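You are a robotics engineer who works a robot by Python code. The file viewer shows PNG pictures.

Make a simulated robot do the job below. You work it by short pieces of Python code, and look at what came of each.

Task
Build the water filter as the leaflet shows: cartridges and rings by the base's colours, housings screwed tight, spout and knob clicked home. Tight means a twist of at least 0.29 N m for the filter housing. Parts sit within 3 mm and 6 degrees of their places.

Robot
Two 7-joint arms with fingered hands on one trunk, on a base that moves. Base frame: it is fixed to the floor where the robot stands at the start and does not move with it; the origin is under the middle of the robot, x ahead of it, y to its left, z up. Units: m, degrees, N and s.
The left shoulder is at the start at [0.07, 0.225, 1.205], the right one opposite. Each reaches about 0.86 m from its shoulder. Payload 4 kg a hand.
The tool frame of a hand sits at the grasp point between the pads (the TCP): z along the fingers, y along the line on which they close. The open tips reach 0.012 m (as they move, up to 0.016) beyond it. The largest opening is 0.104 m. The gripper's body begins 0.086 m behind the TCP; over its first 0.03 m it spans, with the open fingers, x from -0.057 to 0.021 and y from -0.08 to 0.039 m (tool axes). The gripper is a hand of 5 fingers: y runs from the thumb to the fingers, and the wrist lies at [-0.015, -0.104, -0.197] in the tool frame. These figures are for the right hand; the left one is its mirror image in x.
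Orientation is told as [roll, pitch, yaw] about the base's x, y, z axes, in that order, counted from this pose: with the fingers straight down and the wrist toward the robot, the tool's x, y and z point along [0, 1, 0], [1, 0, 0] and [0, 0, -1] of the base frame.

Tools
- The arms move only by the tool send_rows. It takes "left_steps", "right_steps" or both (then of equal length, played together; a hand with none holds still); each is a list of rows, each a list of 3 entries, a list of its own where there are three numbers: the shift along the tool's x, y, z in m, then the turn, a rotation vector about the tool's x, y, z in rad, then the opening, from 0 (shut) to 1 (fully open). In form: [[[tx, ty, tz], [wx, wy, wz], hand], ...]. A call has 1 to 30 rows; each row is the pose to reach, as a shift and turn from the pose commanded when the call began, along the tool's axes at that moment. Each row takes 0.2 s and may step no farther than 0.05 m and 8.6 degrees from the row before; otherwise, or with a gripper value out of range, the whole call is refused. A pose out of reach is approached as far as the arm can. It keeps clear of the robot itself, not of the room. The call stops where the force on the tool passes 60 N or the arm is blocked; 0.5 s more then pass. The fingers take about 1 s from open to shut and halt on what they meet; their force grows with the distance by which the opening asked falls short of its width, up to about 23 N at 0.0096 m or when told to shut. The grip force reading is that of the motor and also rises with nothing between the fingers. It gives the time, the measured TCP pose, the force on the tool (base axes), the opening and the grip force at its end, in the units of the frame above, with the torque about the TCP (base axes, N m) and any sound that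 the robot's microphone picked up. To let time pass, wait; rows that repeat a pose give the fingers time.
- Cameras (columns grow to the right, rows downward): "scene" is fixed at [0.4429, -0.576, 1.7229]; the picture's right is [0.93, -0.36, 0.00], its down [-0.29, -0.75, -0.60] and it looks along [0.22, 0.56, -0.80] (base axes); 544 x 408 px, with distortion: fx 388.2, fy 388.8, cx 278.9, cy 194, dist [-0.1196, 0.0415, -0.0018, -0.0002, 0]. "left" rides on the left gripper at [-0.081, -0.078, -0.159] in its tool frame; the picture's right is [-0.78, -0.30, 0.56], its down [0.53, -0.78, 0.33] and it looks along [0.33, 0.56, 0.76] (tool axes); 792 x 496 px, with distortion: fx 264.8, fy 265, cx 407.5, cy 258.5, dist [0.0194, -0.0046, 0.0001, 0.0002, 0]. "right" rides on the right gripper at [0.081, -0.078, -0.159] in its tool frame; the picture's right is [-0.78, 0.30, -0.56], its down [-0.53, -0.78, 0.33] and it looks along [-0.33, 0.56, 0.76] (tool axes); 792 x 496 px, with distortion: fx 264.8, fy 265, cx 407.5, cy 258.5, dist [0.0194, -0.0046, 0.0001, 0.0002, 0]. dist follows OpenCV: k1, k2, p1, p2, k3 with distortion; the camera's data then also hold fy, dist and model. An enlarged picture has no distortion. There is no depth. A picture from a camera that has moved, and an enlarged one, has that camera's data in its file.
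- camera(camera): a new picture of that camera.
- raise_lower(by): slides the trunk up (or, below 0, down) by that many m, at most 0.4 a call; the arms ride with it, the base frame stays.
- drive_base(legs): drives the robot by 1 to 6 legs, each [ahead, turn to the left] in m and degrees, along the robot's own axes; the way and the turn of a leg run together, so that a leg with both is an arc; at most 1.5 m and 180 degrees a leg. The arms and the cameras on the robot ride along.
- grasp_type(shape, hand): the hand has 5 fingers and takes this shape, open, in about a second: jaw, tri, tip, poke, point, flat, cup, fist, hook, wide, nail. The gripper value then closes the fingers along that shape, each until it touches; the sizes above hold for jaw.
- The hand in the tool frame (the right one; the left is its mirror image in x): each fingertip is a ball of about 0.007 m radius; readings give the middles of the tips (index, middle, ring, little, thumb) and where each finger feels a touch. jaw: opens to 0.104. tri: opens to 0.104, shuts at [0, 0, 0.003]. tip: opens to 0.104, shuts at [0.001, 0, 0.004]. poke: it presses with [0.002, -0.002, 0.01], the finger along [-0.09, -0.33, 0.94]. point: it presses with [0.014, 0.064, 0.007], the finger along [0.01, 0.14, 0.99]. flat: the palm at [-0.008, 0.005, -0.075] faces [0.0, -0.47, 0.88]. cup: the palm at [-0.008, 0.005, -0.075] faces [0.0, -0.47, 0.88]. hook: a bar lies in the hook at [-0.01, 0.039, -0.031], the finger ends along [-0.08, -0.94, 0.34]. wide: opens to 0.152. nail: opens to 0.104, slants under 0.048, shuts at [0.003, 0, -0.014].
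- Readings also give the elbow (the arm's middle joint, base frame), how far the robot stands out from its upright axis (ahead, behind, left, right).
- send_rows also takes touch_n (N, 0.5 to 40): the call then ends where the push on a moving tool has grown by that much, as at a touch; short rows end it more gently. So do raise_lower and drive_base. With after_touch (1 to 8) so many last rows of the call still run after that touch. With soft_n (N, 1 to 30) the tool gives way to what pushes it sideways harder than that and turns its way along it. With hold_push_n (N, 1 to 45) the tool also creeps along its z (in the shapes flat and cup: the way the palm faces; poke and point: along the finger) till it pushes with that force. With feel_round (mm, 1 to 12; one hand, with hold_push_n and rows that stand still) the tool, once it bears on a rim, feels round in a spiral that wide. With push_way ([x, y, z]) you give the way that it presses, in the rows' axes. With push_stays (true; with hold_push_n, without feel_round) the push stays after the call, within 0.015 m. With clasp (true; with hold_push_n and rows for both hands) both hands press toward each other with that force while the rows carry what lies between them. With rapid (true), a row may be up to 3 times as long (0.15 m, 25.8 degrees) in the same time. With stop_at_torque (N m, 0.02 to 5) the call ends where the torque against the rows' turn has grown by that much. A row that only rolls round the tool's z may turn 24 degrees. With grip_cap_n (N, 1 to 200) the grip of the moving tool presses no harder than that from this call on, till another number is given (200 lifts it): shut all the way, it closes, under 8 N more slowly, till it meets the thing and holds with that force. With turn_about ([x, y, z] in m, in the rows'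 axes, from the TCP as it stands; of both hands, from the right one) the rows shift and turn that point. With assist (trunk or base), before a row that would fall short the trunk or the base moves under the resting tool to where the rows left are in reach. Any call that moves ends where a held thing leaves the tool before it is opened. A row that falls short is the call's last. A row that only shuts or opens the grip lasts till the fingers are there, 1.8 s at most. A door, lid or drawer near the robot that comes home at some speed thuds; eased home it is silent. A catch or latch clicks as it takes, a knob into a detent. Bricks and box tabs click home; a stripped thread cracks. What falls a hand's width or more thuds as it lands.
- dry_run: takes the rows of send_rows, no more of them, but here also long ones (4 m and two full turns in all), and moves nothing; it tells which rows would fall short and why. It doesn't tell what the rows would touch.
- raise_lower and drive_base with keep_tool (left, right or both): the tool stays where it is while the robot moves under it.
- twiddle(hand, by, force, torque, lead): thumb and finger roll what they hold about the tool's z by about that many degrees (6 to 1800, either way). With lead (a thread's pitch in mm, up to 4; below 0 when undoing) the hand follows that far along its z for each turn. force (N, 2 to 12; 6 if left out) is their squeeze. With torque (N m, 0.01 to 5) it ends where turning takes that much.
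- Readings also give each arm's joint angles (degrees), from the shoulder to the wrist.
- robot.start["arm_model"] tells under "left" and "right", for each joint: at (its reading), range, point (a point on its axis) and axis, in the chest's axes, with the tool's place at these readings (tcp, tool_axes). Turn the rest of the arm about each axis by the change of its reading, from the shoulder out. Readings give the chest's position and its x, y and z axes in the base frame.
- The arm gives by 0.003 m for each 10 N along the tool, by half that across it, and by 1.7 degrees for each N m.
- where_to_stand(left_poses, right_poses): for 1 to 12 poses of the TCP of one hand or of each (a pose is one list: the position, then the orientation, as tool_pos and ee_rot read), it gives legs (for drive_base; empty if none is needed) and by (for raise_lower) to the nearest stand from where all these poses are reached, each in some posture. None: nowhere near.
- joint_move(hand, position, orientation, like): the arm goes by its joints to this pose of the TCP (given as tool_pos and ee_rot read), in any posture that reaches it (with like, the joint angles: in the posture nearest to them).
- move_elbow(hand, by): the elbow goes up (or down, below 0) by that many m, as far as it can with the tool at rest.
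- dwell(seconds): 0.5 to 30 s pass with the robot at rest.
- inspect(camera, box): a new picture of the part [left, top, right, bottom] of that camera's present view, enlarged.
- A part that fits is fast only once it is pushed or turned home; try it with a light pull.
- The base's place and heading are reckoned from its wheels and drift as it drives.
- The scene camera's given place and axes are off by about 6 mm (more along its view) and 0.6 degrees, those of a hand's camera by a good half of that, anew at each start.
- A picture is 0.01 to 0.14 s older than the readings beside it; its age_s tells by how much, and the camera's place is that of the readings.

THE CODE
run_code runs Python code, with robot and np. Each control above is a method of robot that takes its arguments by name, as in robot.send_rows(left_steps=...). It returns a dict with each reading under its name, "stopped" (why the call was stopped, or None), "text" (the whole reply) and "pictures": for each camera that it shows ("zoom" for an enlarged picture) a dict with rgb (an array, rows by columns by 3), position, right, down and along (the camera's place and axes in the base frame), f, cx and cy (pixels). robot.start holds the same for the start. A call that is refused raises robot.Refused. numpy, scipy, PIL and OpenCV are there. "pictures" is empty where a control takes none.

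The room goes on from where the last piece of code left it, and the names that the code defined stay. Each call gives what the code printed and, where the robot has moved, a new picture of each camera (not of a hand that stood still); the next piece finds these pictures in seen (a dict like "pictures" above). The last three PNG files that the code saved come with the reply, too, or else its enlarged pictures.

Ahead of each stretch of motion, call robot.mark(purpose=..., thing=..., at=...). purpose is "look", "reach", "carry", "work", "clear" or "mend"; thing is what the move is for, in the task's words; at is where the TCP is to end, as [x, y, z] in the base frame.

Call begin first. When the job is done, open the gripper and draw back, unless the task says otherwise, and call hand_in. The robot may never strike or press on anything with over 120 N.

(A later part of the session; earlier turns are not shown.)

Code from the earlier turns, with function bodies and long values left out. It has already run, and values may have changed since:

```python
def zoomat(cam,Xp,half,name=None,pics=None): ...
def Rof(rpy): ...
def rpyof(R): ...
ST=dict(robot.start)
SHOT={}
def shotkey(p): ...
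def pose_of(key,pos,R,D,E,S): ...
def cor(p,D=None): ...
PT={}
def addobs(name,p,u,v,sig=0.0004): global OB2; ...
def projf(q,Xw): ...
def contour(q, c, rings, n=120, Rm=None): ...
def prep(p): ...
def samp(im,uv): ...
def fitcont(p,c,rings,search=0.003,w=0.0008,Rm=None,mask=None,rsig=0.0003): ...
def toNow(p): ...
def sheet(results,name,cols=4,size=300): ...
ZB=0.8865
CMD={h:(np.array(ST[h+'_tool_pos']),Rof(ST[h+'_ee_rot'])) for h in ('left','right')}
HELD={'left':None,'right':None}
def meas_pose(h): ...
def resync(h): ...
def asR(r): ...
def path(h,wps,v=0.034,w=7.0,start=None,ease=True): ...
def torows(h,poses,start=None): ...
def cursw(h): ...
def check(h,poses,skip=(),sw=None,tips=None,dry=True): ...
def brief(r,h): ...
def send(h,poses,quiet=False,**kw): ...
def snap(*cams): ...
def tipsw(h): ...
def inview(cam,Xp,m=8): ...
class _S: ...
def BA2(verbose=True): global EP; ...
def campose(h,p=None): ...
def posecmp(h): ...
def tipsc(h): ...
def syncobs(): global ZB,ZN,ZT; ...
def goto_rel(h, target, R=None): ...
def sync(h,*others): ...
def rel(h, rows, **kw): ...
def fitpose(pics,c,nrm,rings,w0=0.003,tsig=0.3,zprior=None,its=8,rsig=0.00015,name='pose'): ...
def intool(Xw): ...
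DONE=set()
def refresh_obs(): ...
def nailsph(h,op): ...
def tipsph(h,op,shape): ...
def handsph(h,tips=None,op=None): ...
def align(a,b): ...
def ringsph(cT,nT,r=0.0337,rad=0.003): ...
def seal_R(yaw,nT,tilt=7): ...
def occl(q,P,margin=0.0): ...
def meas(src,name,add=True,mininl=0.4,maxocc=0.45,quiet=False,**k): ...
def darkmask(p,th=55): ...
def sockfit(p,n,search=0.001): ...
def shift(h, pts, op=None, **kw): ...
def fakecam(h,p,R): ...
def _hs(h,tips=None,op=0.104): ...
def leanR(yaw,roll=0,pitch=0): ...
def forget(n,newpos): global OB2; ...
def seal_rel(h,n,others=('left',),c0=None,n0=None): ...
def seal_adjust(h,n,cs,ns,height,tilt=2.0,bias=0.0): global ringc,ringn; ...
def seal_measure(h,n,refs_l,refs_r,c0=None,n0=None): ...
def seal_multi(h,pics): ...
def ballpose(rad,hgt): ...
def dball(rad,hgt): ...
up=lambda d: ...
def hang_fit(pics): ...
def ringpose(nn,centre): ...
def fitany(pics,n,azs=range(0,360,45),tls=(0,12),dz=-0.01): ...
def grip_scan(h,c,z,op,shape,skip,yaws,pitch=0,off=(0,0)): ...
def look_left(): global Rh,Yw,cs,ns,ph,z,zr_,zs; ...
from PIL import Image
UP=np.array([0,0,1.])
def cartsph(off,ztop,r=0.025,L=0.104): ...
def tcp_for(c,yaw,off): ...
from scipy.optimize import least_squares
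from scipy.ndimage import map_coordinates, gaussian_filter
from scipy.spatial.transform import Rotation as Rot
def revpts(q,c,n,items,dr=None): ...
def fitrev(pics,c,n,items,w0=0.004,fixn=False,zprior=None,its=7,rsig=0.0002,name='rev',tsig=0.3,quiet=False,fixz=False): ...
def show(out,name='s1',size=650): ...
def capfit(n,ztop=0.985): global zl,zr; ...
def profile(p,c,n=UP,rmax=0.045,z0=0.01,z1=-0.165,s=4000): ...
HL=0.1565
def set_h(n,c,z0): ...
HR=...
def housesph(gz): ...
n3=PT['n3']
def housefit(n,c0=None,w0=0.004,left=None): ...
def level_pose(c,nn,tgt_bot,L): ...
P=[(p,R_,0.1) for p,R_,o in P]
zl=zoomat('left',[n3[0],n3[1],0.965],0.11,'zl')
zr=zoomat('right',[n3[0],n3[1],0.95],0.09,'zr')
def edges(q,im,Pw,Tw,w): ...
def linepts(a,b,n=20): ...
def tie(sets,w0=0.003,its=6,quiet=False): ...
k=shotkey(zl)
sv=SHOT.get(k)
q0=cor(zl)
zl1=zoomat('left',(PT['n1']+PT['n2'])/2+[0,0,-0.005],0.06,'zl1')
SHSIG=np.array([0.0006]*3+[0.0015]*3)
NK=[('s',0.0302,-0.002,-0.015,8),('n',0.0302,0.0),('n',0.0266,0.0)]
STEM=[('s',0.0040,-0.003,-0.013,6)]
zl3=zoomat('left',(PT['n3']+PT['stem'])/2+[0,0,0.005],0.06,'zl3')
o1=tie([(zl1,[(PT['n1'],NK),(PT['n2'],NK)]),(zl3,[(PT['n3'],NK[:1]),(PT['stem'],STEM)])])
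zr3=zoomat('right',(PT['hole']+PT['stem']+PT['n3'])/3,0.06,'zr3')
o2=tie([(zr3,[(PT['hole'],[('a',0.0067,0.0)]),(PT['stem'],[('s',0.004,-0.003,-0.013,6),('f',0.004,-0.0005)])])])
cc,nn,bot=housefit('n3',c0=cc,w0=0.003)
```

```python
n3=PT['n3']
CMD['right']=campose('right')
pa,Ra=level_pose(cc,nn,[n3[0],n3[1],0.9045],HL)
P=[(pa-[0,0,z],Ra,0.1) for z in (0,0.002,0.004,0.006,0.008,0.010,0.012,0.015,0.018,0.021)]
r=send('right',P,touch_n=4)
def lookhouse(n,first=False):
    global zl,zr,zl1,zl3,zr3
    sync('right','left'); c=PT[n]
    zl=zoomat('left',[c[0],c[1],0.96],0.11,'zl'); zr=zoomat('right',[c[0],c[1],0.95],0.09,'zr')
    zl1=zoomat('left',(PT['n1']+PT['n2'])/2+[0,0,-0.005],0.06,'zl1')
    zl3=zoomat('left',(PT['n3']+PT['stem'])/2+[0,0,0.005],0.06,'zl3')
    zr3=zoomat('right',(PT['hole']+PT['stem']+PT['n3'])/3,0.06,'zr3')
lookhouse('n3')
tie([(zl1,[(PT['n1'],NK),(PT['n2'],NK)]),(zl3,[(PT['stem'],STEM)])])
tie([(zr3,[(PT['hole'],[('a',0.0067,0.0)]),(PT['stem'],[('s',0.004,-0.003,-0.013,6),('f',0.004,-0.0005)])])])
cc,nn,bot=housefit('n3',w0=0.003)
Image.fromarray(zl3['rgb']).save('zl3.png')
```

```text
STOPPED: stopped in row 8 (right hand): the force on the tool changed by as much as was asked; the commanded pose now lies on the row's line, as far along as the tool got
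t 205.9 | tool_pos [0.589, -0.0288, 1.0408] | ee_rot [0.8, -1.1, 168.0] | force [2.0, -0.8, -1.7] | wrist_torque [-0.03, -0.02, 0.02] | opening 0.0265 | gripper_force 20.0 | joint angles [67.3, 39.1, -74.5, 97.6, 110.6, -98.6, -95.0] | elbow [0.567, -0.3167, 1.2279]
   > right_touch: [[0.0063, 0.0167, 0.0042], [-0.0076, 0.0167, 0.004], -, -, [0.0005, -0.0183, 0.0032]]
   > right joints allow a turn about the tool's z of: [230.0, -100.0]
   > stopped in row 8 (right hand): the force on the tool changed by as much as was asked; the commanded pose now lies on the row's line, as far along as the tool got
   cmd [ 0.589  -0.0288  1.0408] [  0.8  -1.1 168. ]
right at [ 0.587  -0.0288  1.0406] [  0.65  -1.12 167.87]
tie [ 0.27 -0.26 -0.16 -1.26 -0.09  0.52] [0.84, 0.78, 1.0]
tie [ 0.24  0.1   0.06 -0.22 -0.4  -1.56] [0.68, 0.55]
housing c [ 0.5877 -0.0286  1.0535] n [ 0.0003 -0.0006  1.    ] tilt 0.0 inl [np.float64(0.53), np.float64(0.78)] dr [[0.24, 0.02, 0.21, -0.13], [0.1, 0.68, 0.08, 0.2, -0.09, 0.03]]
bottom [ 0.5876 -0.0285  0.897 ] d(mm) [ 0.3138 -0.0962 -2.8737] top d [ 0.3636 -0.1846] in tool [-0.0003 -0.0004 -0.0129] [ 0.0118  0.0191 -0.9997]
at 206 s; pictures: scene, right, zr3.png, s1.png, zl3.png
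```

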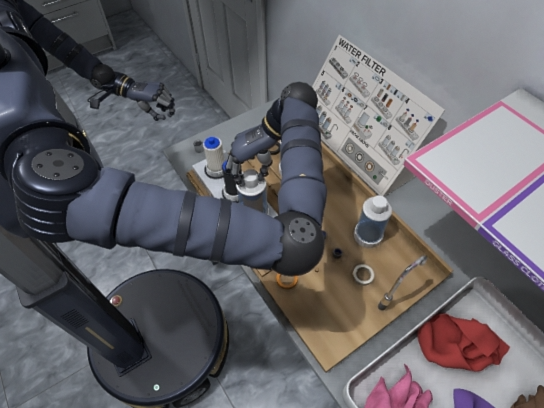

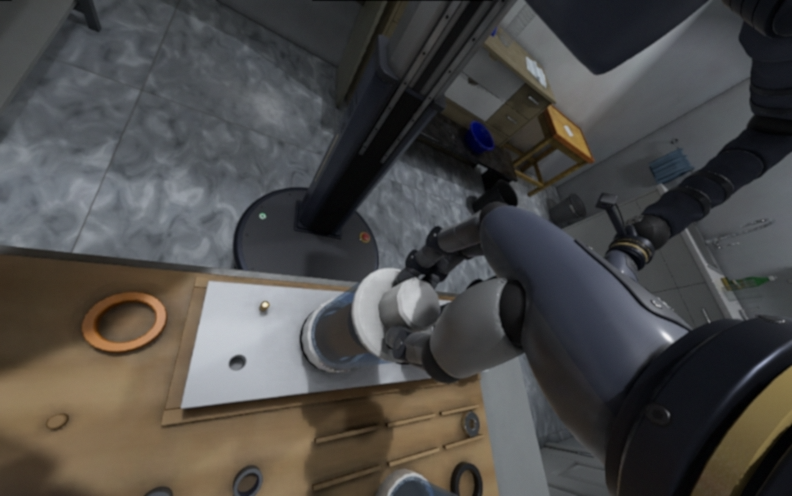

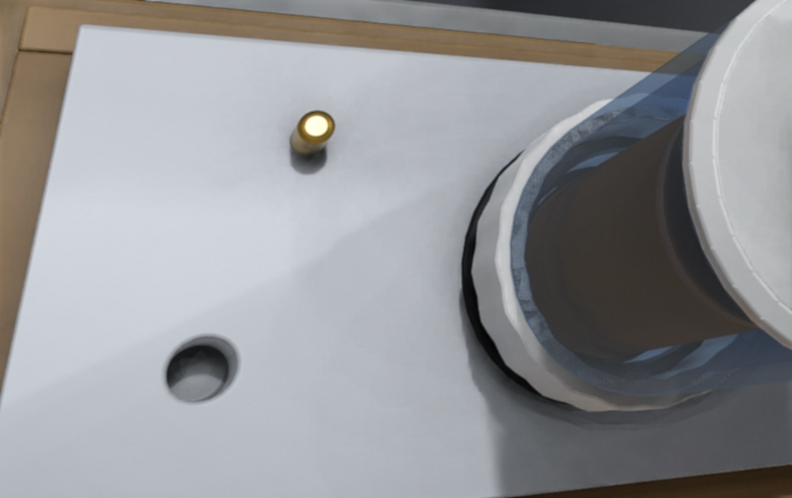

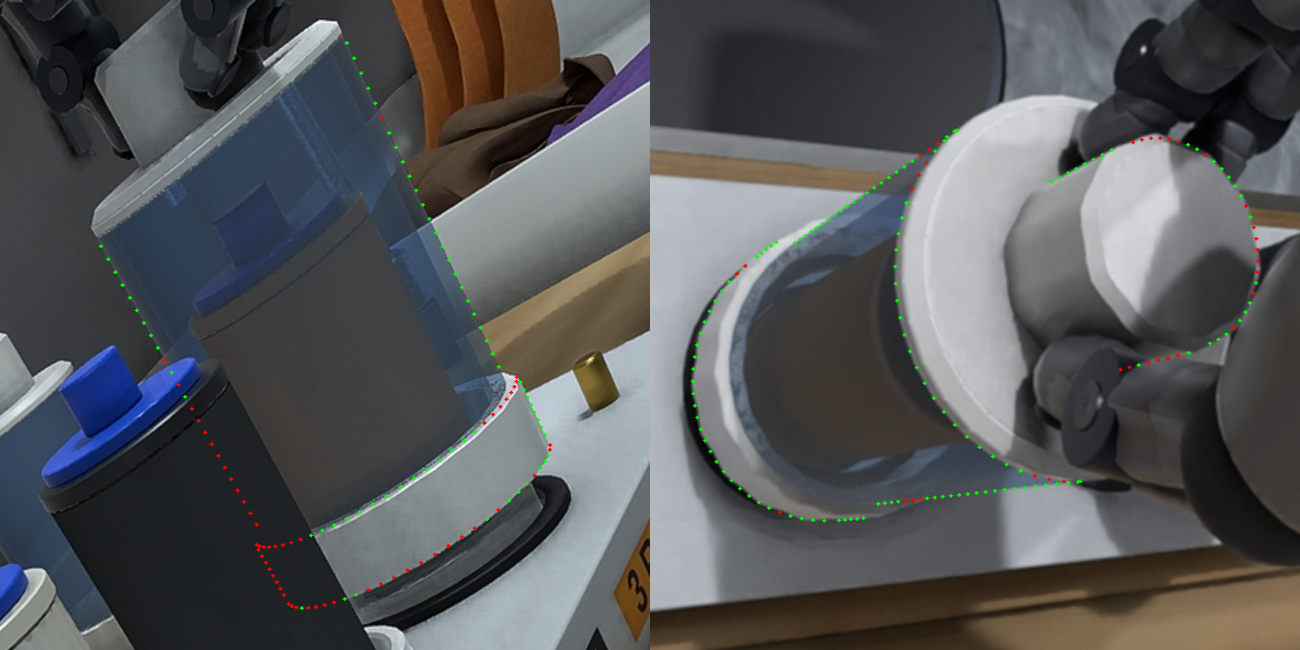

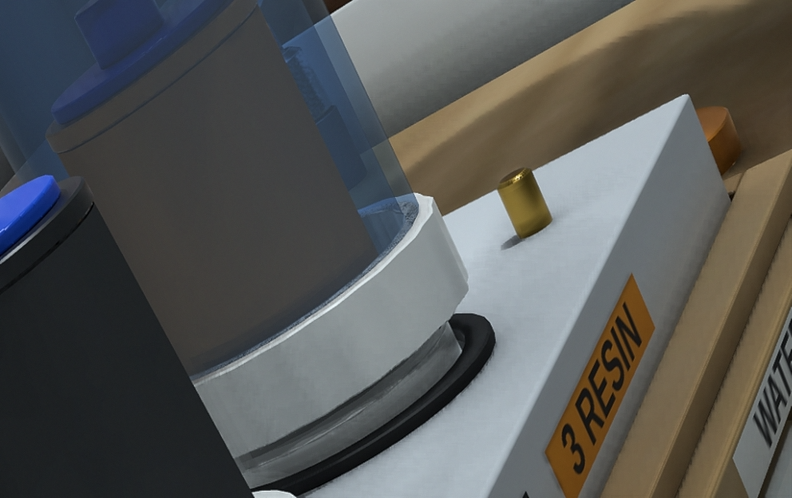

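```python
def spin(h,deg,op,step=8.3,axis_off=None,**kw):
    """deg>0: clockwise seen from above, about the vertical through the TCP (+axis_off, world)"""
    pos,R=CMD[h]; n=int(np.ceil(abs(deg)/step)); rows=[]
    a=np.zeros(3) if axis_off is None else np.array(axis_off,float)
    for i in range(1,n+1):
        th=np.radians(deg*i/n); Rz=Rot.from_rotvec([0,0,-th]).as_matrix()
        rows.append([(R.T@(a-Rz@a)).tolist(),(R.T@np.array([0,0,-th])).tolist(),op])
    return rows
rows=spin('right',133,0.1)
print(robot.dry_run(right_steps=rows)['text'][:300])
robot.mark(purpose='work',thing='housing on socket 3',at=[float(n3[0]),float(n3[1]),1.038])
r=rel('right',rows,hold_push_n=4,stop_at_torque=0.2)
print(r['text'][:1500])
```

```text
every row is in reach
right fingertips at the last pose, as now bent (base frame): [[0.599, -0.01, 1.037], [0.61, -0.024, 1.037], [0.597, -0.053, 1.105], [0.604, -0.063, 1.111], [0.57, -0.042, 1.037]]
t 209.7 | tool_pos [0.5875, -0.0287, 1.038] | ee_rot [0.5, -1.3, 35.3] | force [-0.3, -0.5, 1.1] | wrist_torque [-0.01, 0.02, 0.03] | opening 0.0272 | gripper_force 20.1 | joint angles [46.8, 57.3, -65.3, 139.7, 34.9, -75.0, 55.7] | elbow [0.4859, -0.4124, 1.1971]
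   > right_touch: [[0.0061, 0.0169, 0.0038], [-0.0086, 0.0164, 0.0025], -, -, [0.0016, -0.0175, 0.0034]]
   > right joints allow a turn about the tool's z of: [40.0, -240.0]
right at [ 0.5871 -0.0295  1.0399] [ 0.27 -1.33 35.13]
t: 209.7
left_tool_pos: [0.4555, 0.3382, 0.9579]
left_ee_rot: [0.1, -33.1, -35.4]
left_force: [-0.3, 0.0, -0.2]
left_wrist_torque: [0.05, 0.01, 0.03]
left_opening: 0.0143
left_gripper_force: 0.0
left_shape: nail
left_fingertips: [[-0.004, 0.0144, -0.0131], [0.0081, -0.0043, -0.0474], [0.0249, -0.0073, -0.0551], [0.0364, -0.0076, -0.0624], [-0.0033, -0.0151, -0.0142]]
left_joint angles: [5.2, 86.3, -60.8, 119.8, 50.2, 23.0, 0.2]
left_elbow: [0.1181, 0.5735, 1.2881]
right_tool_pos: [0.5875, -0.0287, 1.038]
right_ee_rot: [0.5, -1.3, 35.3]
right_force: [-0.3, -0.5, 1.1]
right_wrist_torque: [-0.01, 0.02, 0.03]
right_opening: 0.0272
right_gripper_force: 20.1
right_shape: tri
right_fingertips: [[0.0089, 0.0205, 0.0041], [-0.0101, 0.0202, 0.0036], [-0.0255, -0.0039, -0.0653], [-0.0375, -0.0047, -0.0713], [-0.0003, -0.0227, 0.0026]]
right_touch: [[0.0061, 0.0169, 0.0038], [-0.0086, 0.0164, 0.0025], -, -, [0.0016, -0.0175, 0.0034]]
right_joint angles: [46.8, 57.3, -65.3, 139.7, 34.9, -75.0, 55.7]
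right_elbow: [0.4859, -0.4124, 1.1971]
right joints allow a turn about the tool's z of: [40.0, -240.0]
trunk travel left (down, up): [-0.82, 0.12]
robot x, y, heading: [0.1613, 0.0147, 13.1]
stands out: [0.466, 0.27, 0.621, 0.564]
chest position: [0.1603, 0.0183, 1.3249]
chest axes: [[0.9739, 0.2271, -0.0002], [-0.2271, 0.9739, -0.0002], [0.0002, 0.0002, 1.0]]
at 210 s; pictures: scene, right
```

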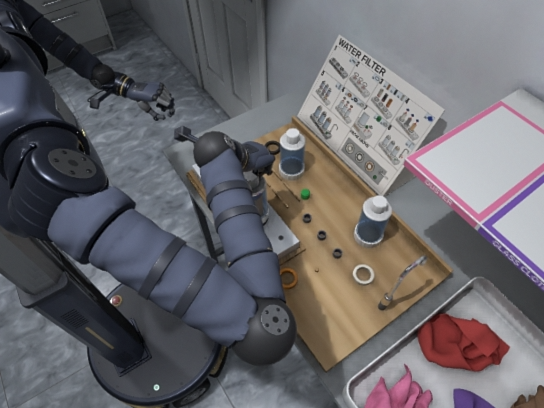

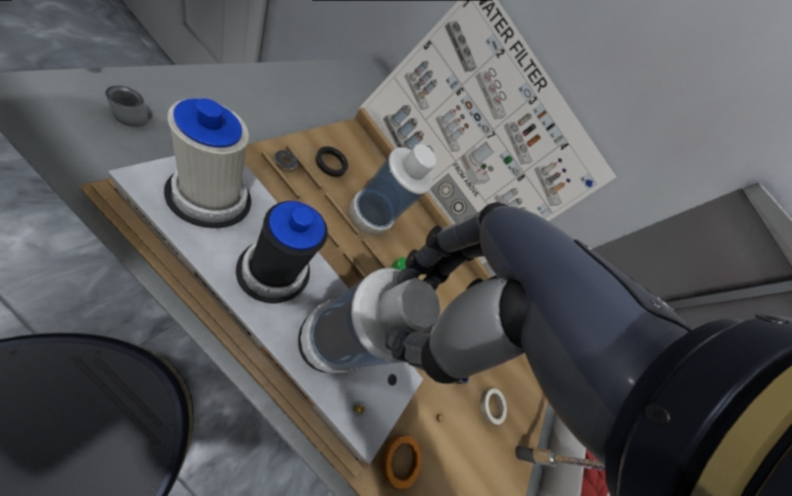

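```python
def hz(n,z0,vis=True,name='s1'):
    """height of the housing's bottom edge from the left camera, tied to the seal next to it"""
    global zf
    snap('left'); c=PT[n]
    zf=zoomat('left',[c[0],c[1],0.897],0.045,'zf')
    q=cor(zf); im=gaussian_filter(np.log(zf['rgb'].astype(float)+12),(1,1,0))
    def fitz(items,zi,w0):
        z=zi
        for it in range(5):
            w=max(w0*0.5**it,0.0006)
            Pw,Tw,_=revpts(q,np.array([c[0],c[1],z]),UP,items); sel=slice(None)
            m=np.tile(np.r_[np.zeros(7),np.ones(18),np.zeros(5)],len(items)).astype(bool)
            tgt,N,wt,sc=edges(q,im,Pw[m],Tw[m],w)
            e=((tgt-projf(q,Pw[m]))*N).sum(1)/(((projf(q,Pw[m]+[0,0,1e-3])-projf(q,Pw[m]))*N).sum(1)/1e-3)
            z+=np.median(e[wt>0.2])
        return z,Pw[m]
    zs,Ps=fitz([('n',0.037,0)],0.880,0.002)
    zb,Pb=fitz([('n',0.0375,0),('n',0.0375,0.022)],z0,0.003)
    if vis: show([('',dict(p=zf,uv=projf(q,np.vstack([Ps,Pb])),inl=np.ones(len(Ps)+len(Pb),bool)))],name,500)
    print('seal bottom %.4f flange bottom %.4f  height over base %.2f mm'%(zs,zb,(zb-zs)*1000)); return zb-zs
# same measure on the picture from before the stroke
g=hz('n3',0.895)
```

```text
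seal bottom 0.8797 flange bottom 0.8945  height over base 14.76 mm
at 210 s; pictures: zf.png, s1.png
```

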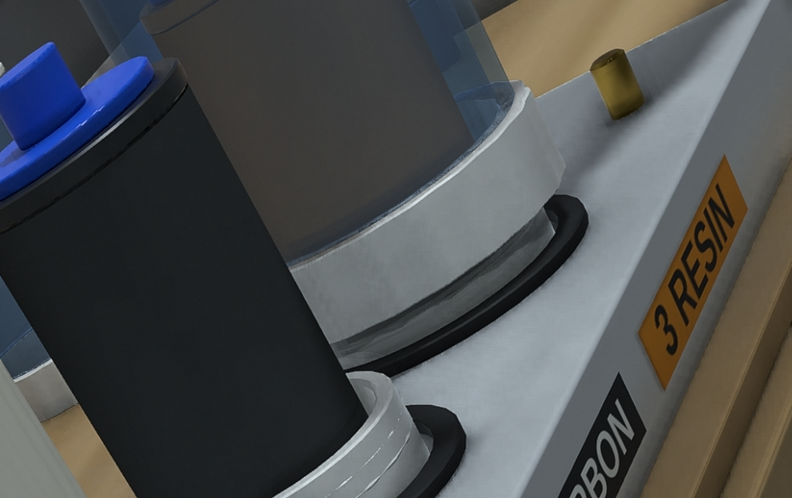

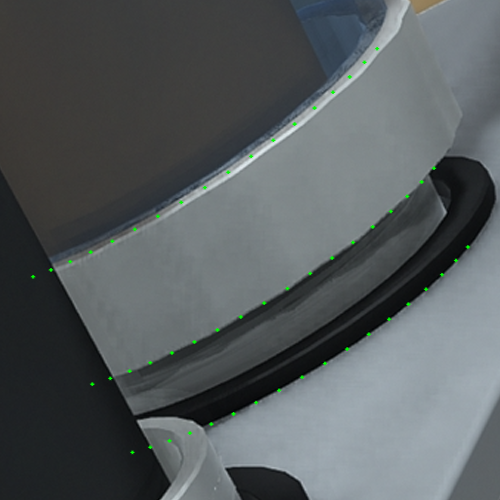

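```python
HELD['right']=None
set_h('H3',PT['n3'],ZB+g); DONE.add('H3')
def back_path(n,g,yaw1,op=0.58,w=16):
    pos,R=CMD['right']; y0=rpyof(R)[2]
    if y0<-60: y0+=360
    c=PT[n]; tgt=np.array([c[0],c[1],0.880+g+HL-0.013])
    P=[(pos,R,op)]
    y1=y0+7; P.append((tgt,Rof([0,0,y1]),op))
    k=int(np.ceil((yaw1-y1)/w)); s=np.linspace(0,1,k+2)[1:]; s=0.75*s+0.25*(0.5-0.5*np.cos(np.pi*s))
    for a in s: P.append((tgt,Rof([0,0,y1+a*(yaw1-y1)]),op))
    return P
P=back_path('n3',g,225)
check('right',P,skip=())
```

```text
15 rows; clearance: [('hand', 'H3', 0.0026, 1, 39), ('hand', 'cap3', 0.0354, 1, 25), ('hand', 'orange', 0.0432, 1, 39), ('arm', 'H3', 0.1342, 14, 11), ('arm', 'shelf', 0.1425, 8, 12), ('arm', 'cap3', 0.1831, 14, 11)]
end q [  69.   27.  -78.   98.   97. -123. -135.]
dry: right hand would fall short: row 15 (row 15: joint 6, 7 at its end (1 is at the shoulder); short by 0.001 m and 71.0 degrees; another posture of the arm reaches the last pose; with assist the robot looks for a place from which the rows are in reach)
right fingertips at the last pose, as now bent (base frame): [[0.58, -0.048, 1.033], [0.567, -0.035, 1.034], [0.573, -0.007, 1.102], [0.566, 0.002, 1.108], [0.604, -0.011, 1.034]]
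at 210 s; pictures: scene
```

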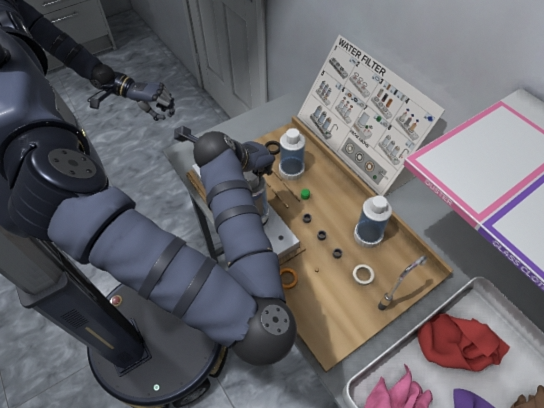

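```python
def rows_of(h,P):
    pos,R=CMD[h]; rows=[]; prev=np.zeros(3)
    for p,Rk,o in P:
        v=Rot.from_matrix(R.T@Rk).as_rotvec(); a=np.linalg.norm(v)
        if a>1e-9:
            alt=v*(1-2*np.pi/a)
            if np.linalg.norm(alt-prev)<np.linalg.norm(v-prev): v=alt
        prev=v; rows.append([(R.T@(np.array(p)-pos)).tolist(),v.tolist(),float(o)])
    return rows
for y in (205,215,225,240):
    rows=rows_of('right',back_path('n3',g,y))
    print(y,len(rows),np.round(rows[-1][1],3),robot.dry_run(right_steps=rows)['text'][:200].split('\n')[0])
```

```text
205 14 [ 0.01   0.034 -2.964] every row is in reach
215 14 [ 0.008  0.037 -3.139] every row is in reach
225 15 [ 0.005  0.039 -3.314] every row is in reach
240 16 [-0.001  0.043 -3.575] every row is in reach
at 210 s; pictures: scene
```

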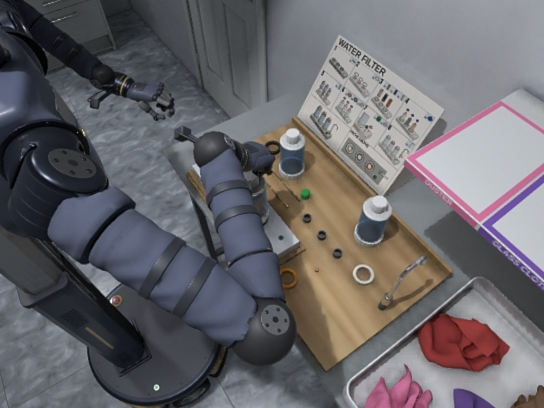

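```python
rows=rows_of('right',back_path('n3',g,225))
try:
    r=rel('right',rows)
except robot.Refused as e:
    print('refused',e)
print(ST['right_elbow'],ST['right_joint angles'])
```

```text
t 214.2 | tool_pos [0.5868, -0.0268, 1.0377] | ee_rot [0.3, -0.4, -134.7] | force [0.3, 0.0, 0.1] | wrist_torque [0.02, 0.0, -0.04] | opening 0.0599 | gripper_force 0.1 | joint angles [89.9, 25.3, -106.1, 97.1, 111.4, -103.3, -140.6] | elbow [0.6082, -0.2382, 1.3201]
   > right joints allow a turn about the tool's z of: [290.0, -50.0]
right at [ 0.5869 -0.0252  1.0364] [   0.04   -0.48 -134.71]
[0.6082, -0.2382, 1.3201] [89.9, 25.3, -106.1, 97.1, 111.4, -103.3, -140.6]
at 214 s; pictures: scene, right
```

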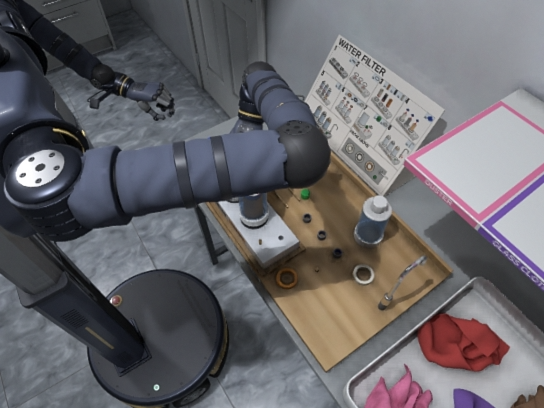

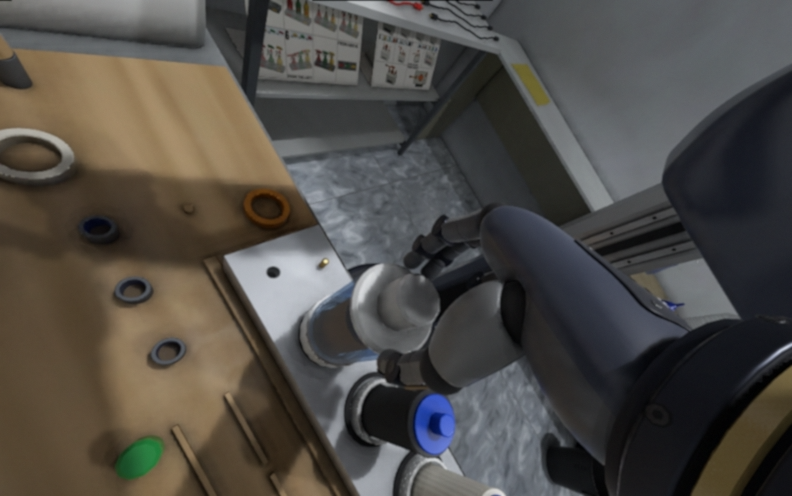

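```python
def neck_in_tool(n,g,vis=False):
    global zr
    c=PT[n]; top=np.array([c[0],c[1],0.880+g+HL])
    zr=zoomat('right',top-[0,0,0.06],0.085,'zr')
    cc,nn,out=fitrev([zr],top,UP,HR,0.003,fixn=True,zprior=(top[2],0.0007),quiet=True)
    pos,R=campose('right'); q=R.T@(cc-pos)
    if vis: show(out)
    print('neck in tool',np.round(q*1000,1),'inl %.2f'%out[0][1]['inl'].mean()); return q,out[0][1]['inl'].mean()
def close_on(q,cap=200):
    dd=[float(q[0]),float(q[1]),float(np.clip(q[2]+0.013,-0.003,0.003))]
    return rel('right',[[dd,[0,0,0],0.5],[dd,[0,0,0],0.1]],grip_cap_n=cap)
def roll(deg,step,op=0.1,ramp=True):
    n=int(np.ceil(abs(deg)/step))+(1 if ramp else 0); s=np.linspace(0,1,n+1)[1:]
    if ramp:
        w=np.ones(n); w[0]=w[-1]=0.5; s=np.cumsum(w)/w.sum()
    return [[[0,0,0],[0,0,float(np.radians(deg*a))],op] for a in s]
q,inl=neck_in_tool('n3',g)
assert inl>0.5 and np.linalg.norm(q[:2])<0.006
r=close_on(q,20)
rows=roll(195,12)
print(robot.dry_run(right_steps=rows)['text'][:200].split('\n')[0])
```

```text
neck in tool [  3.2   1.2 -15.9] inl 0.73
t 215.7 | tool_pos [0.59, -0.031, 1.0398] | ee_rot [0.2, -0.3, -134.9] | force [1.3, 0.4, -0.4] | wrist_torque [-0.04, -0.03, 0.07] | opening 0.0266 | gripper_force 20.2 | joint angles [90.2, 26.1, -105.8, 97.4, 111.5, -103.7, -140.7] | elbow [0.6062, -0.2413, 1.319]
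   > right_touch: [[0.0059, 0.0164, 0.0042], [-0.008, 0.017, 0.004], -, -, [0.0005, -0.0167, 0.0026]]
   > right joints allow a turn about the tool's z of: [290.0, -50.0]
right at [ 0.5888 -0.0292  1.0388] [   0.11   -0.32 -134.91]
every row is in reach
at 216 s; pictures: scene, right, zr.png
```

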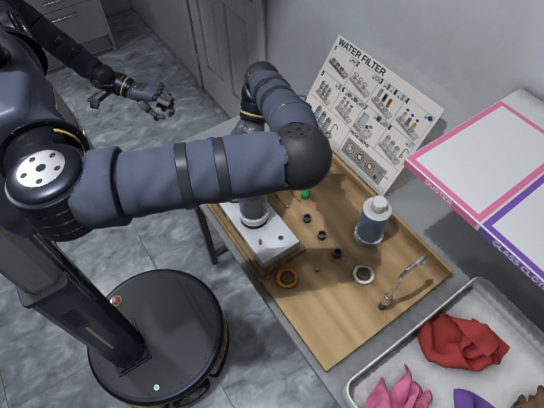

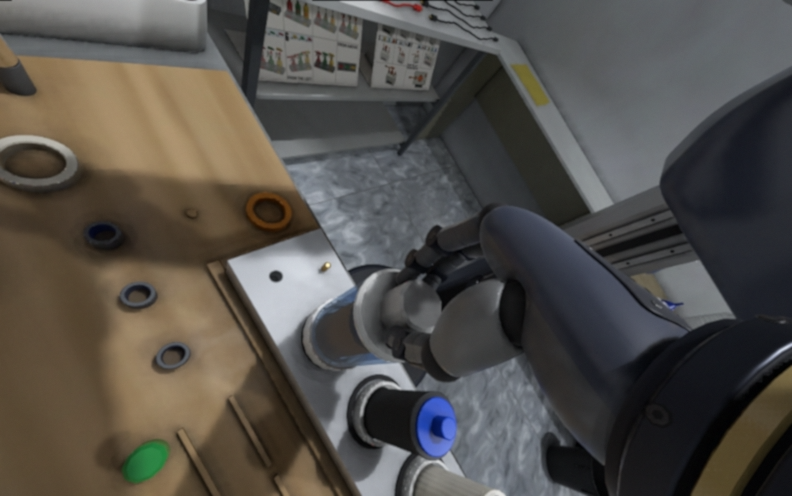

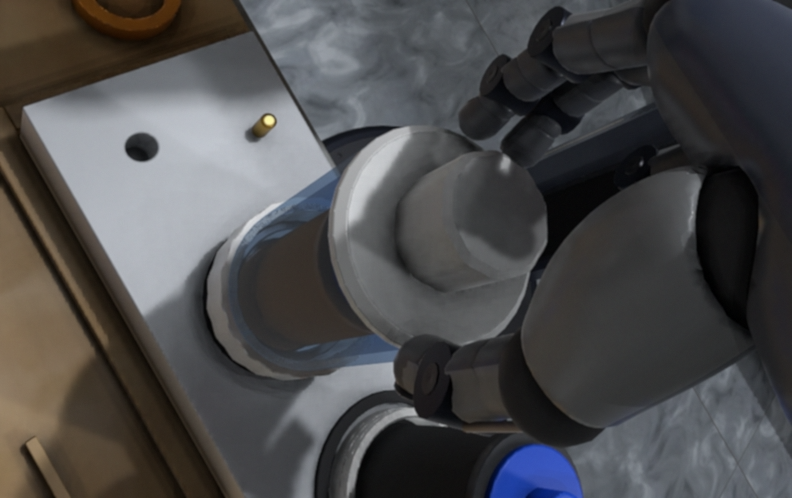

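```python
r=rel('right',rows,hold_push_n=3,stop_at_torque=0.2)
g=hz('n3',0.880+g-0.00325)
```

```text
t 219.7 | tool_pos [0.5888, -0.029, 1.038] | ee_rot [0.4, -0.2, 29.9] | force [-2.1, 2.7, 2.0] | wrist_torque [0.02, -0.01, 0.04] | opening 0.0255 | gripper_force 20.1 | joint angles [73.1, 57.8, -94.2, 139.6, 34.5, -71.4, 73.9] | elbow [0.521, -0.4061, 1.2716]
   > right_touch: [[0.0079, 0.015, 0.0046], [-0.0052, 0.0169, 0.0044], -, -, [0.0012, -0.0184, 0.0032]]
   > right joints allow a turn about the tool's z of: [90.0, -240.0]
right at [ 0.5872 -0.0276  1.0373] [ 0.43 -0.25 30.06]
seal bottom 0.8788 flange bottom 0.8916  height over base 12.79 mm
at 220 s; pictures: scene, right, zf.png, s1.png
```

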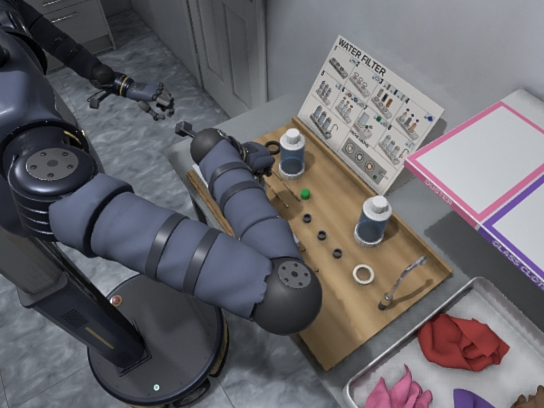

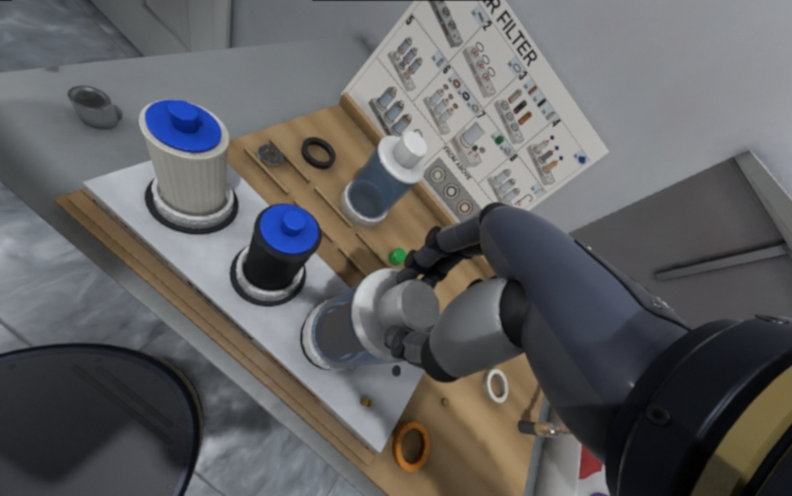

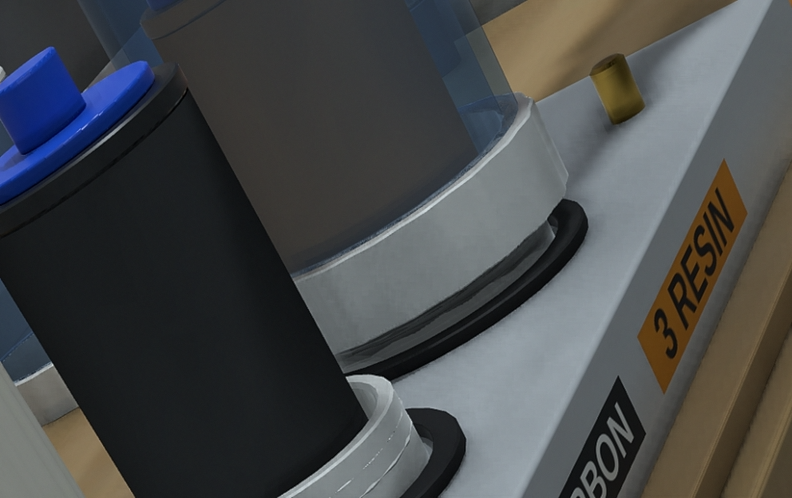

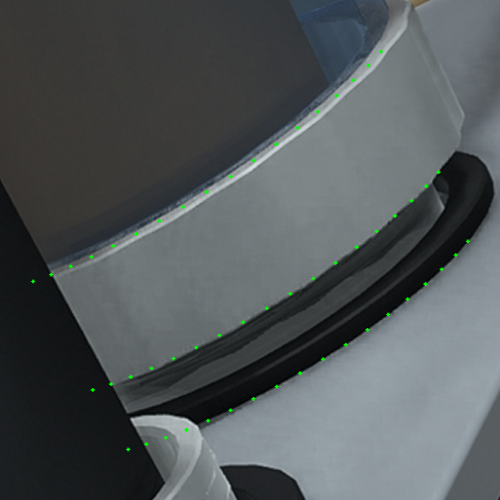

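```python
def yaw_now():
    y=rpyof(CMD['right'][1])[2]; return y+360 if y<-60 else y
def stroke(n,g,y1=236,y0=26,step=12,tq=0.2,pitch=0.004,vis=False):
    rows=rows_of('right',back_path(n,g,y1))
    t=robot.dry_run(right_steps=rows)['text']; assert t.startswith('every row'),t
    r=rel('right',rows); assert r['stopped'] is None
    q,inl=neck_in_tool(n,g); assert inl>0.45 and np.linalg.norm(q[:2])<0.007
    close_on(q,20)
    ya=yaw_now(); rows=roll(ya-y0,step)
    t=robot.dry_run(right_steps=rows)['text']; assert t.startswith('every row'),t
    r=rel('right',rows,hold_push_n=3,stop_at_torque=tq)
    turned=ya-yaw_now(); print('turned',round(turned,1),r['stopped'])
    return hz(n,0.880+g-pitch*turned/360,vis=vis),r
g,r=stroke('n3',g)
```

```text
t 224.8 | tool_pos [0.5891, -0.0321, 1.034] | ee_rot [0.2, -0.6, -124.2] | force [0.3, 0.1, -0.7] | wrist_torque [-0.03, 0.01, 0.02] | opening 0.0622 | gripper_force 0.0 | joint angles [91.6, 24.0, -108.7, 99.3, 108.0, -104.1, -148.1] | elbow [0.6077, -0.2295, 1.3313]
   > right joints allow a turn about the tool's z of: [300.0, -30.0]
right at [ 0.5875 -0.0302  1.0343] [   0.15   -0.42 -124.05]
neck in tool [ -1.5  -1.5 -16.1] inl 0.73
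t 226.3 | tool_pos [0.5896, -0.0309, 1.0382] | ee_rot [0.1, -0.4, -124.4] | force [-0.5, -0.7, 0.4] | wrist_torque [0.01, 0.02, -0.03] | opening 0.0257 | gripper_force 19.7 | joint angles [91.7, 23.8, -108.4, 99.2, 108.4, -104.4, -147.8] | elbow [0.6082, -0.23, 1.3267]
   > right_touch: [[0.0073, 0.0154, 0.0041], [-0.0068, 0.0174, 0.0046], -, -, [-0.0003, -0.0185, 0.003]]
   > right joints allow a turn about the tool's z of: [300.0, -30.0]
right at [ 0.5883 -0.0287  1.0356] [   0.16   -0.53 -124.31]
t 230.5 | tool_pos [0.5896, -0.0286, 1.0343] | ee_rot [-0.3, 0.1, 26.2] | force [0.1, 2.0, 4.4] | wrist_torque [0.05, -0.03, 0.02] | opening 0.0242 | gripper_force 20.4 | joint angles [73.6, 55.5, -95.3, 139.5, 33.3, -75.7, 78.4] | elbow [0.5282, -0.3953, 1.264]
   > right_touch: [[0.0079, 0.015, 0.0036], [-0.0066, 0.0162, 0.0037], -, -, [-0.0001, -0.019, 0.003]]
   > right joints allow a turn about the tool's z of: [90.0, -240.0]
right at [ 0.5881 -0.0276  1.0337] [-0.52  0.09 26.22]
turned 209.5 None
seal bottom 0.8788 flange bottom 0.8891  height over base 10.25 mm
at 230 s; pictures: scene, right, zr.png, zf.png
```

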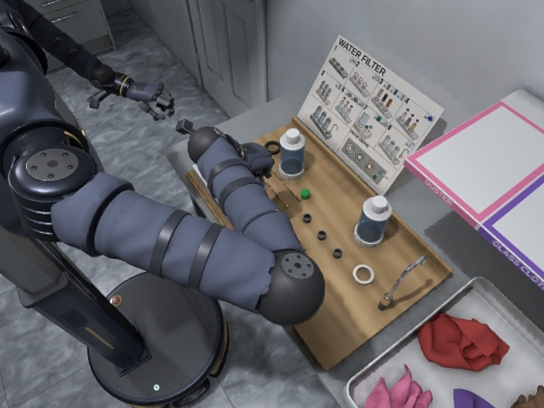

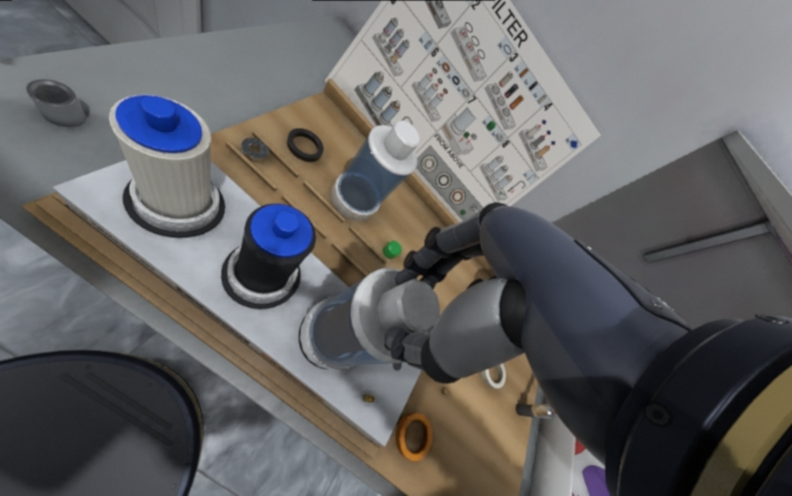

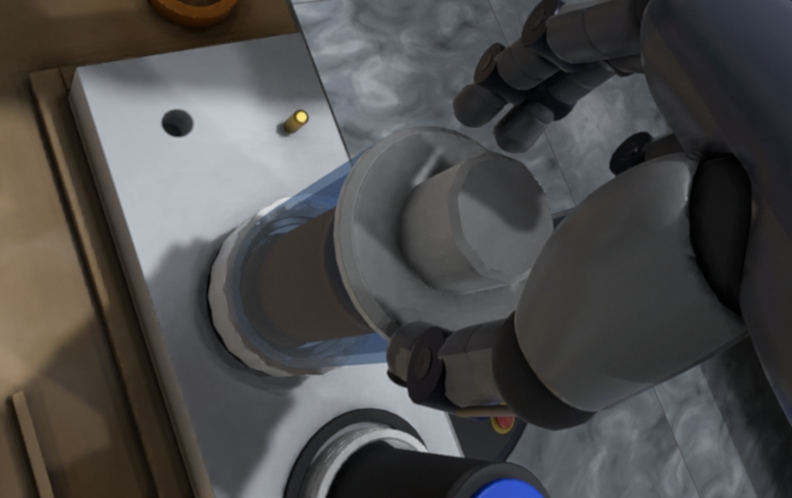

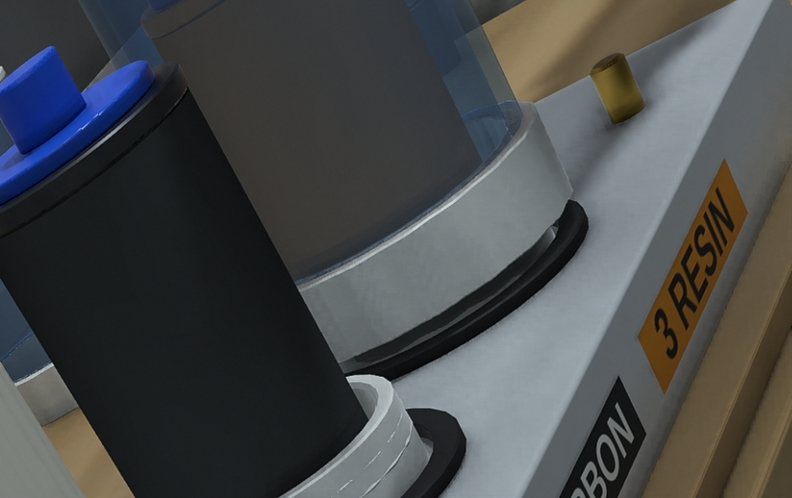

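```python
def stroke(n,g,y1=236,y0=26,step=12,tq=0.15,pitch=0.0041,vis=False,cap=11):
    rows=rows_of('right',back_path(n,g,y1))
    t=robot.dry_run(right_steps=rows)['text']; assert t.startswith('every row'),t
    r=rel('right',rows); assert r['stopped'] is None
    q,inl=neck_in_tool(n,g); assert inl>0.45 and np.linalg.norm(q[:2])<0.007
    close_on(q,cap)
    ya=yaw_now(); rows=roll(ya-y0,step)
    t=robot.dry_run(right_steps=rows)['text']; assert t.startswith('every row'),t
    r=rel('right',rows,hold_push_n=3,stop_at_torque=tq)
    turned=ya-yaw_now(); print('turned',round(turned,1),r['stopped'])
    return hz(n,0.880+g-pitch*turned/360,vis=vis),r
g,r=stroke('n3',g)
```

```text
t 235.5 | tool_pos [0.5873, -0.0285, 1.033] | ee_rot [-0.3, -0.5, -124.0] | force [0.4, 0.6, -0.3] | wrist_torque [-0.01, 0.01, 0.05] | opening 0.0607 | gripper_force 0.0 | joint angles [91.3, 24.0, -108.8, 99.2, 108.0, -103.7, -148.5] | elbow [0.6081, -0.2301, 1.3253]
   > right joints allow a turn about the tool's z of: [150.0, -30.0]
right at [ 0.5871 -0.031   1.0327] [  -0.39   -0.56 -123.86]
neck in tool [  0.2  -1.6 -15.3] inl 0.72
t 237.2 | tool_pos [0.59, -0.0292, 1.0364] | ee_rot [-0.3, -0.6, -124.2] | force [0.4, -0.2, -0.2] | wrist_torque [0.0, 0.0, -0.01] | opening 0.0303 | gripper_force 7.6 | joint angles [91.4, 23.9, -108.5, 98.8, 108.3, -104.0, -148.4] | elbow [0.6067, -0.2302, 1.3284]
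   > right_touch: [[0.0055, 0.0171, 0.0044], [-0.008, 0.0165, 0.0041], -, -, [-0.0014, -0.0182, 0.0028]]
   > right joints allow a turn about the tool's z of: [150.0, -30.0]
right at [ 0.5878 -0.0293  1.0338] [  -0.4    -0.56 -124.24]
t 241.4 | tool_pos [0.588, -0.0291, 1.0329] | ee_rot [0.3, 0.3, 26.4] | force [-1.6, 1.2, 1.2] | wrist_torque [0.02, 0.0, 0.02] | opening 0.0313 | gripper_force 11.0 | joint angles [72.5, 55.9, -95.0, 139.2, 32.9, -74.7, 78.2] | elbow [0.5265, -0.3966, 1.2647]
   > right_touch: [[0.0069, 0.0166, 0.0032], [-0.0069, 0.0171, 0.0036], -, -, [-0.0027, -0.0175, 0.002]]
   > right joints allow a turn about the tool's z of: [90.0, -240.0]
right at [ 0.5865 -0.0275  1.0302] [ 0.2   0.37 26.46]
turned 209.3 None
seal bottom 0.8788 flange bottom 0.8869  height over base 8.07 mm
at 241 s; pictures: scene, right, zr.png, zf.png
```

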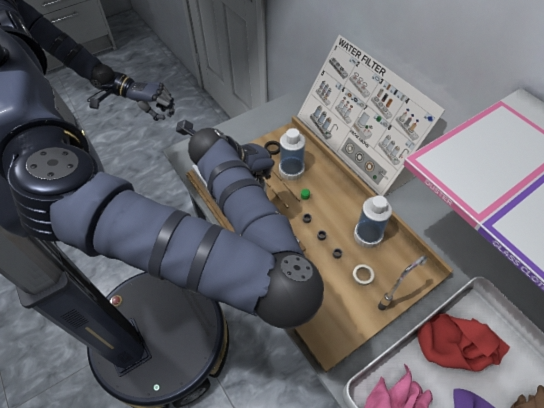

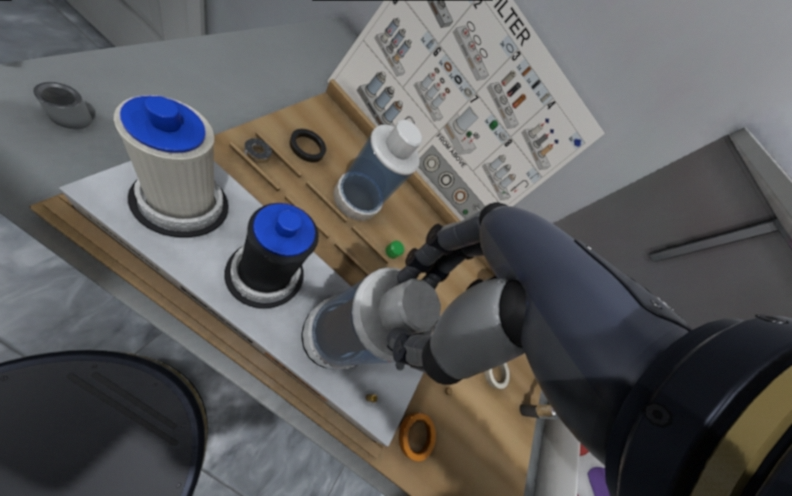

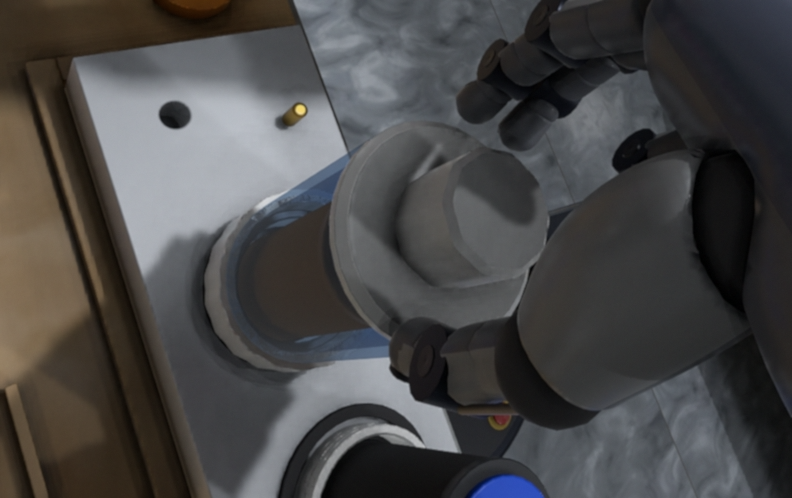

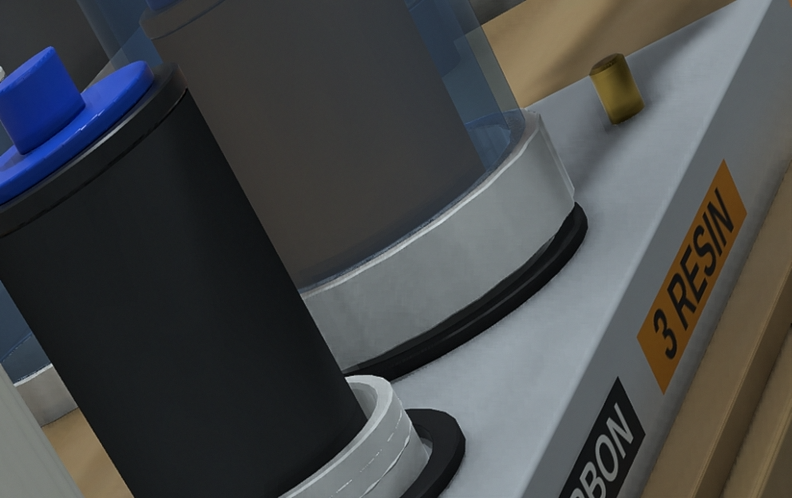

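```python
g,r=stroke('n3',g)
```

```text
t 246.1 | tool_pos [0.5899, -0.03, 1.0319] | ee_rot [0.1, -0.2, -124.0] | force [-0.2, 0.8, 0.5] | wrist_torque [0.03, -0.01, -0.01] | opening 0.0588 | gripper_force 0.1 | joint angles [91.2, 24.0, -108.3, 99.3, 107.6, -104.0, -148.1] | elbow [0.6083, -0.2288, 1.322]
   > right joints allow a turn about the tool's z of: [300.0, -30.0]
right at [ 0.5888 -0.0288  1.0314] [   0.06   -0.2  -124.09]
neck in tool [ -0.9  -0.1 -14.2] inl 0.76
t 247.6 | tool_pos [0.5903, -0.0303, 1.0331] | ee_rot [0.1, -0.3, -124.3] | force [1.0, -0.9, 0.7] | wrist_torque [-0.03, 0.02, -0.05] | opening 0.0288 | gripper_force 11.0 | joint angles [91.3, 24.1, -108.1, 99.3, 107.8, -104.2, -147.8] | elbow [0.6061, -0.2332, 1.3256]
   > right_touch: [[0.0055, 0.0164, 0.0034], [-0.0077, 0.0163, 0.0037], -, -, [-0.0013, -0.0185, 0.0032]]
   > right joints allow a turn about the tool's z of: [300.0, -30.0]
right at [ 0.5882 -0.0289  1.0335] [   0.13   -0.2  -124.34]
t 251.8 | tool_pos [0.5875, -0.0286, 1.0297] | ee_rot [0.1, -0.5, 26.2] | force [-2.4, 2.3, 4.1] | wrist_torque [0.0, 0.01, 0.07] | opening 0.0286 | gripper_force 10.9 | joint angles [71.5, 55.9, -94.1, 139.6, 31.8, -75.5, 78.2] | elbow [0.5253, -0.3964, 1.2605]
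   > right_touch: [[0.0073, 0.0154, 0.0042], [-0.0085, 0.0159, 0.003], -, -, [0.0, -0.0174, 0.0036]]
   > right joints allow a turn about the tool's z of: [90.0, -240.0]
right at [ 0.5876 -0.0278  1.0305] [-0.07 -0.49 26.24]
turned 209.4 None
seal bottom 0.8788 flange bottom 0.8845  height over base 5.70 mm
at 252 s; pictures: scene, zr.png, zf.png
```

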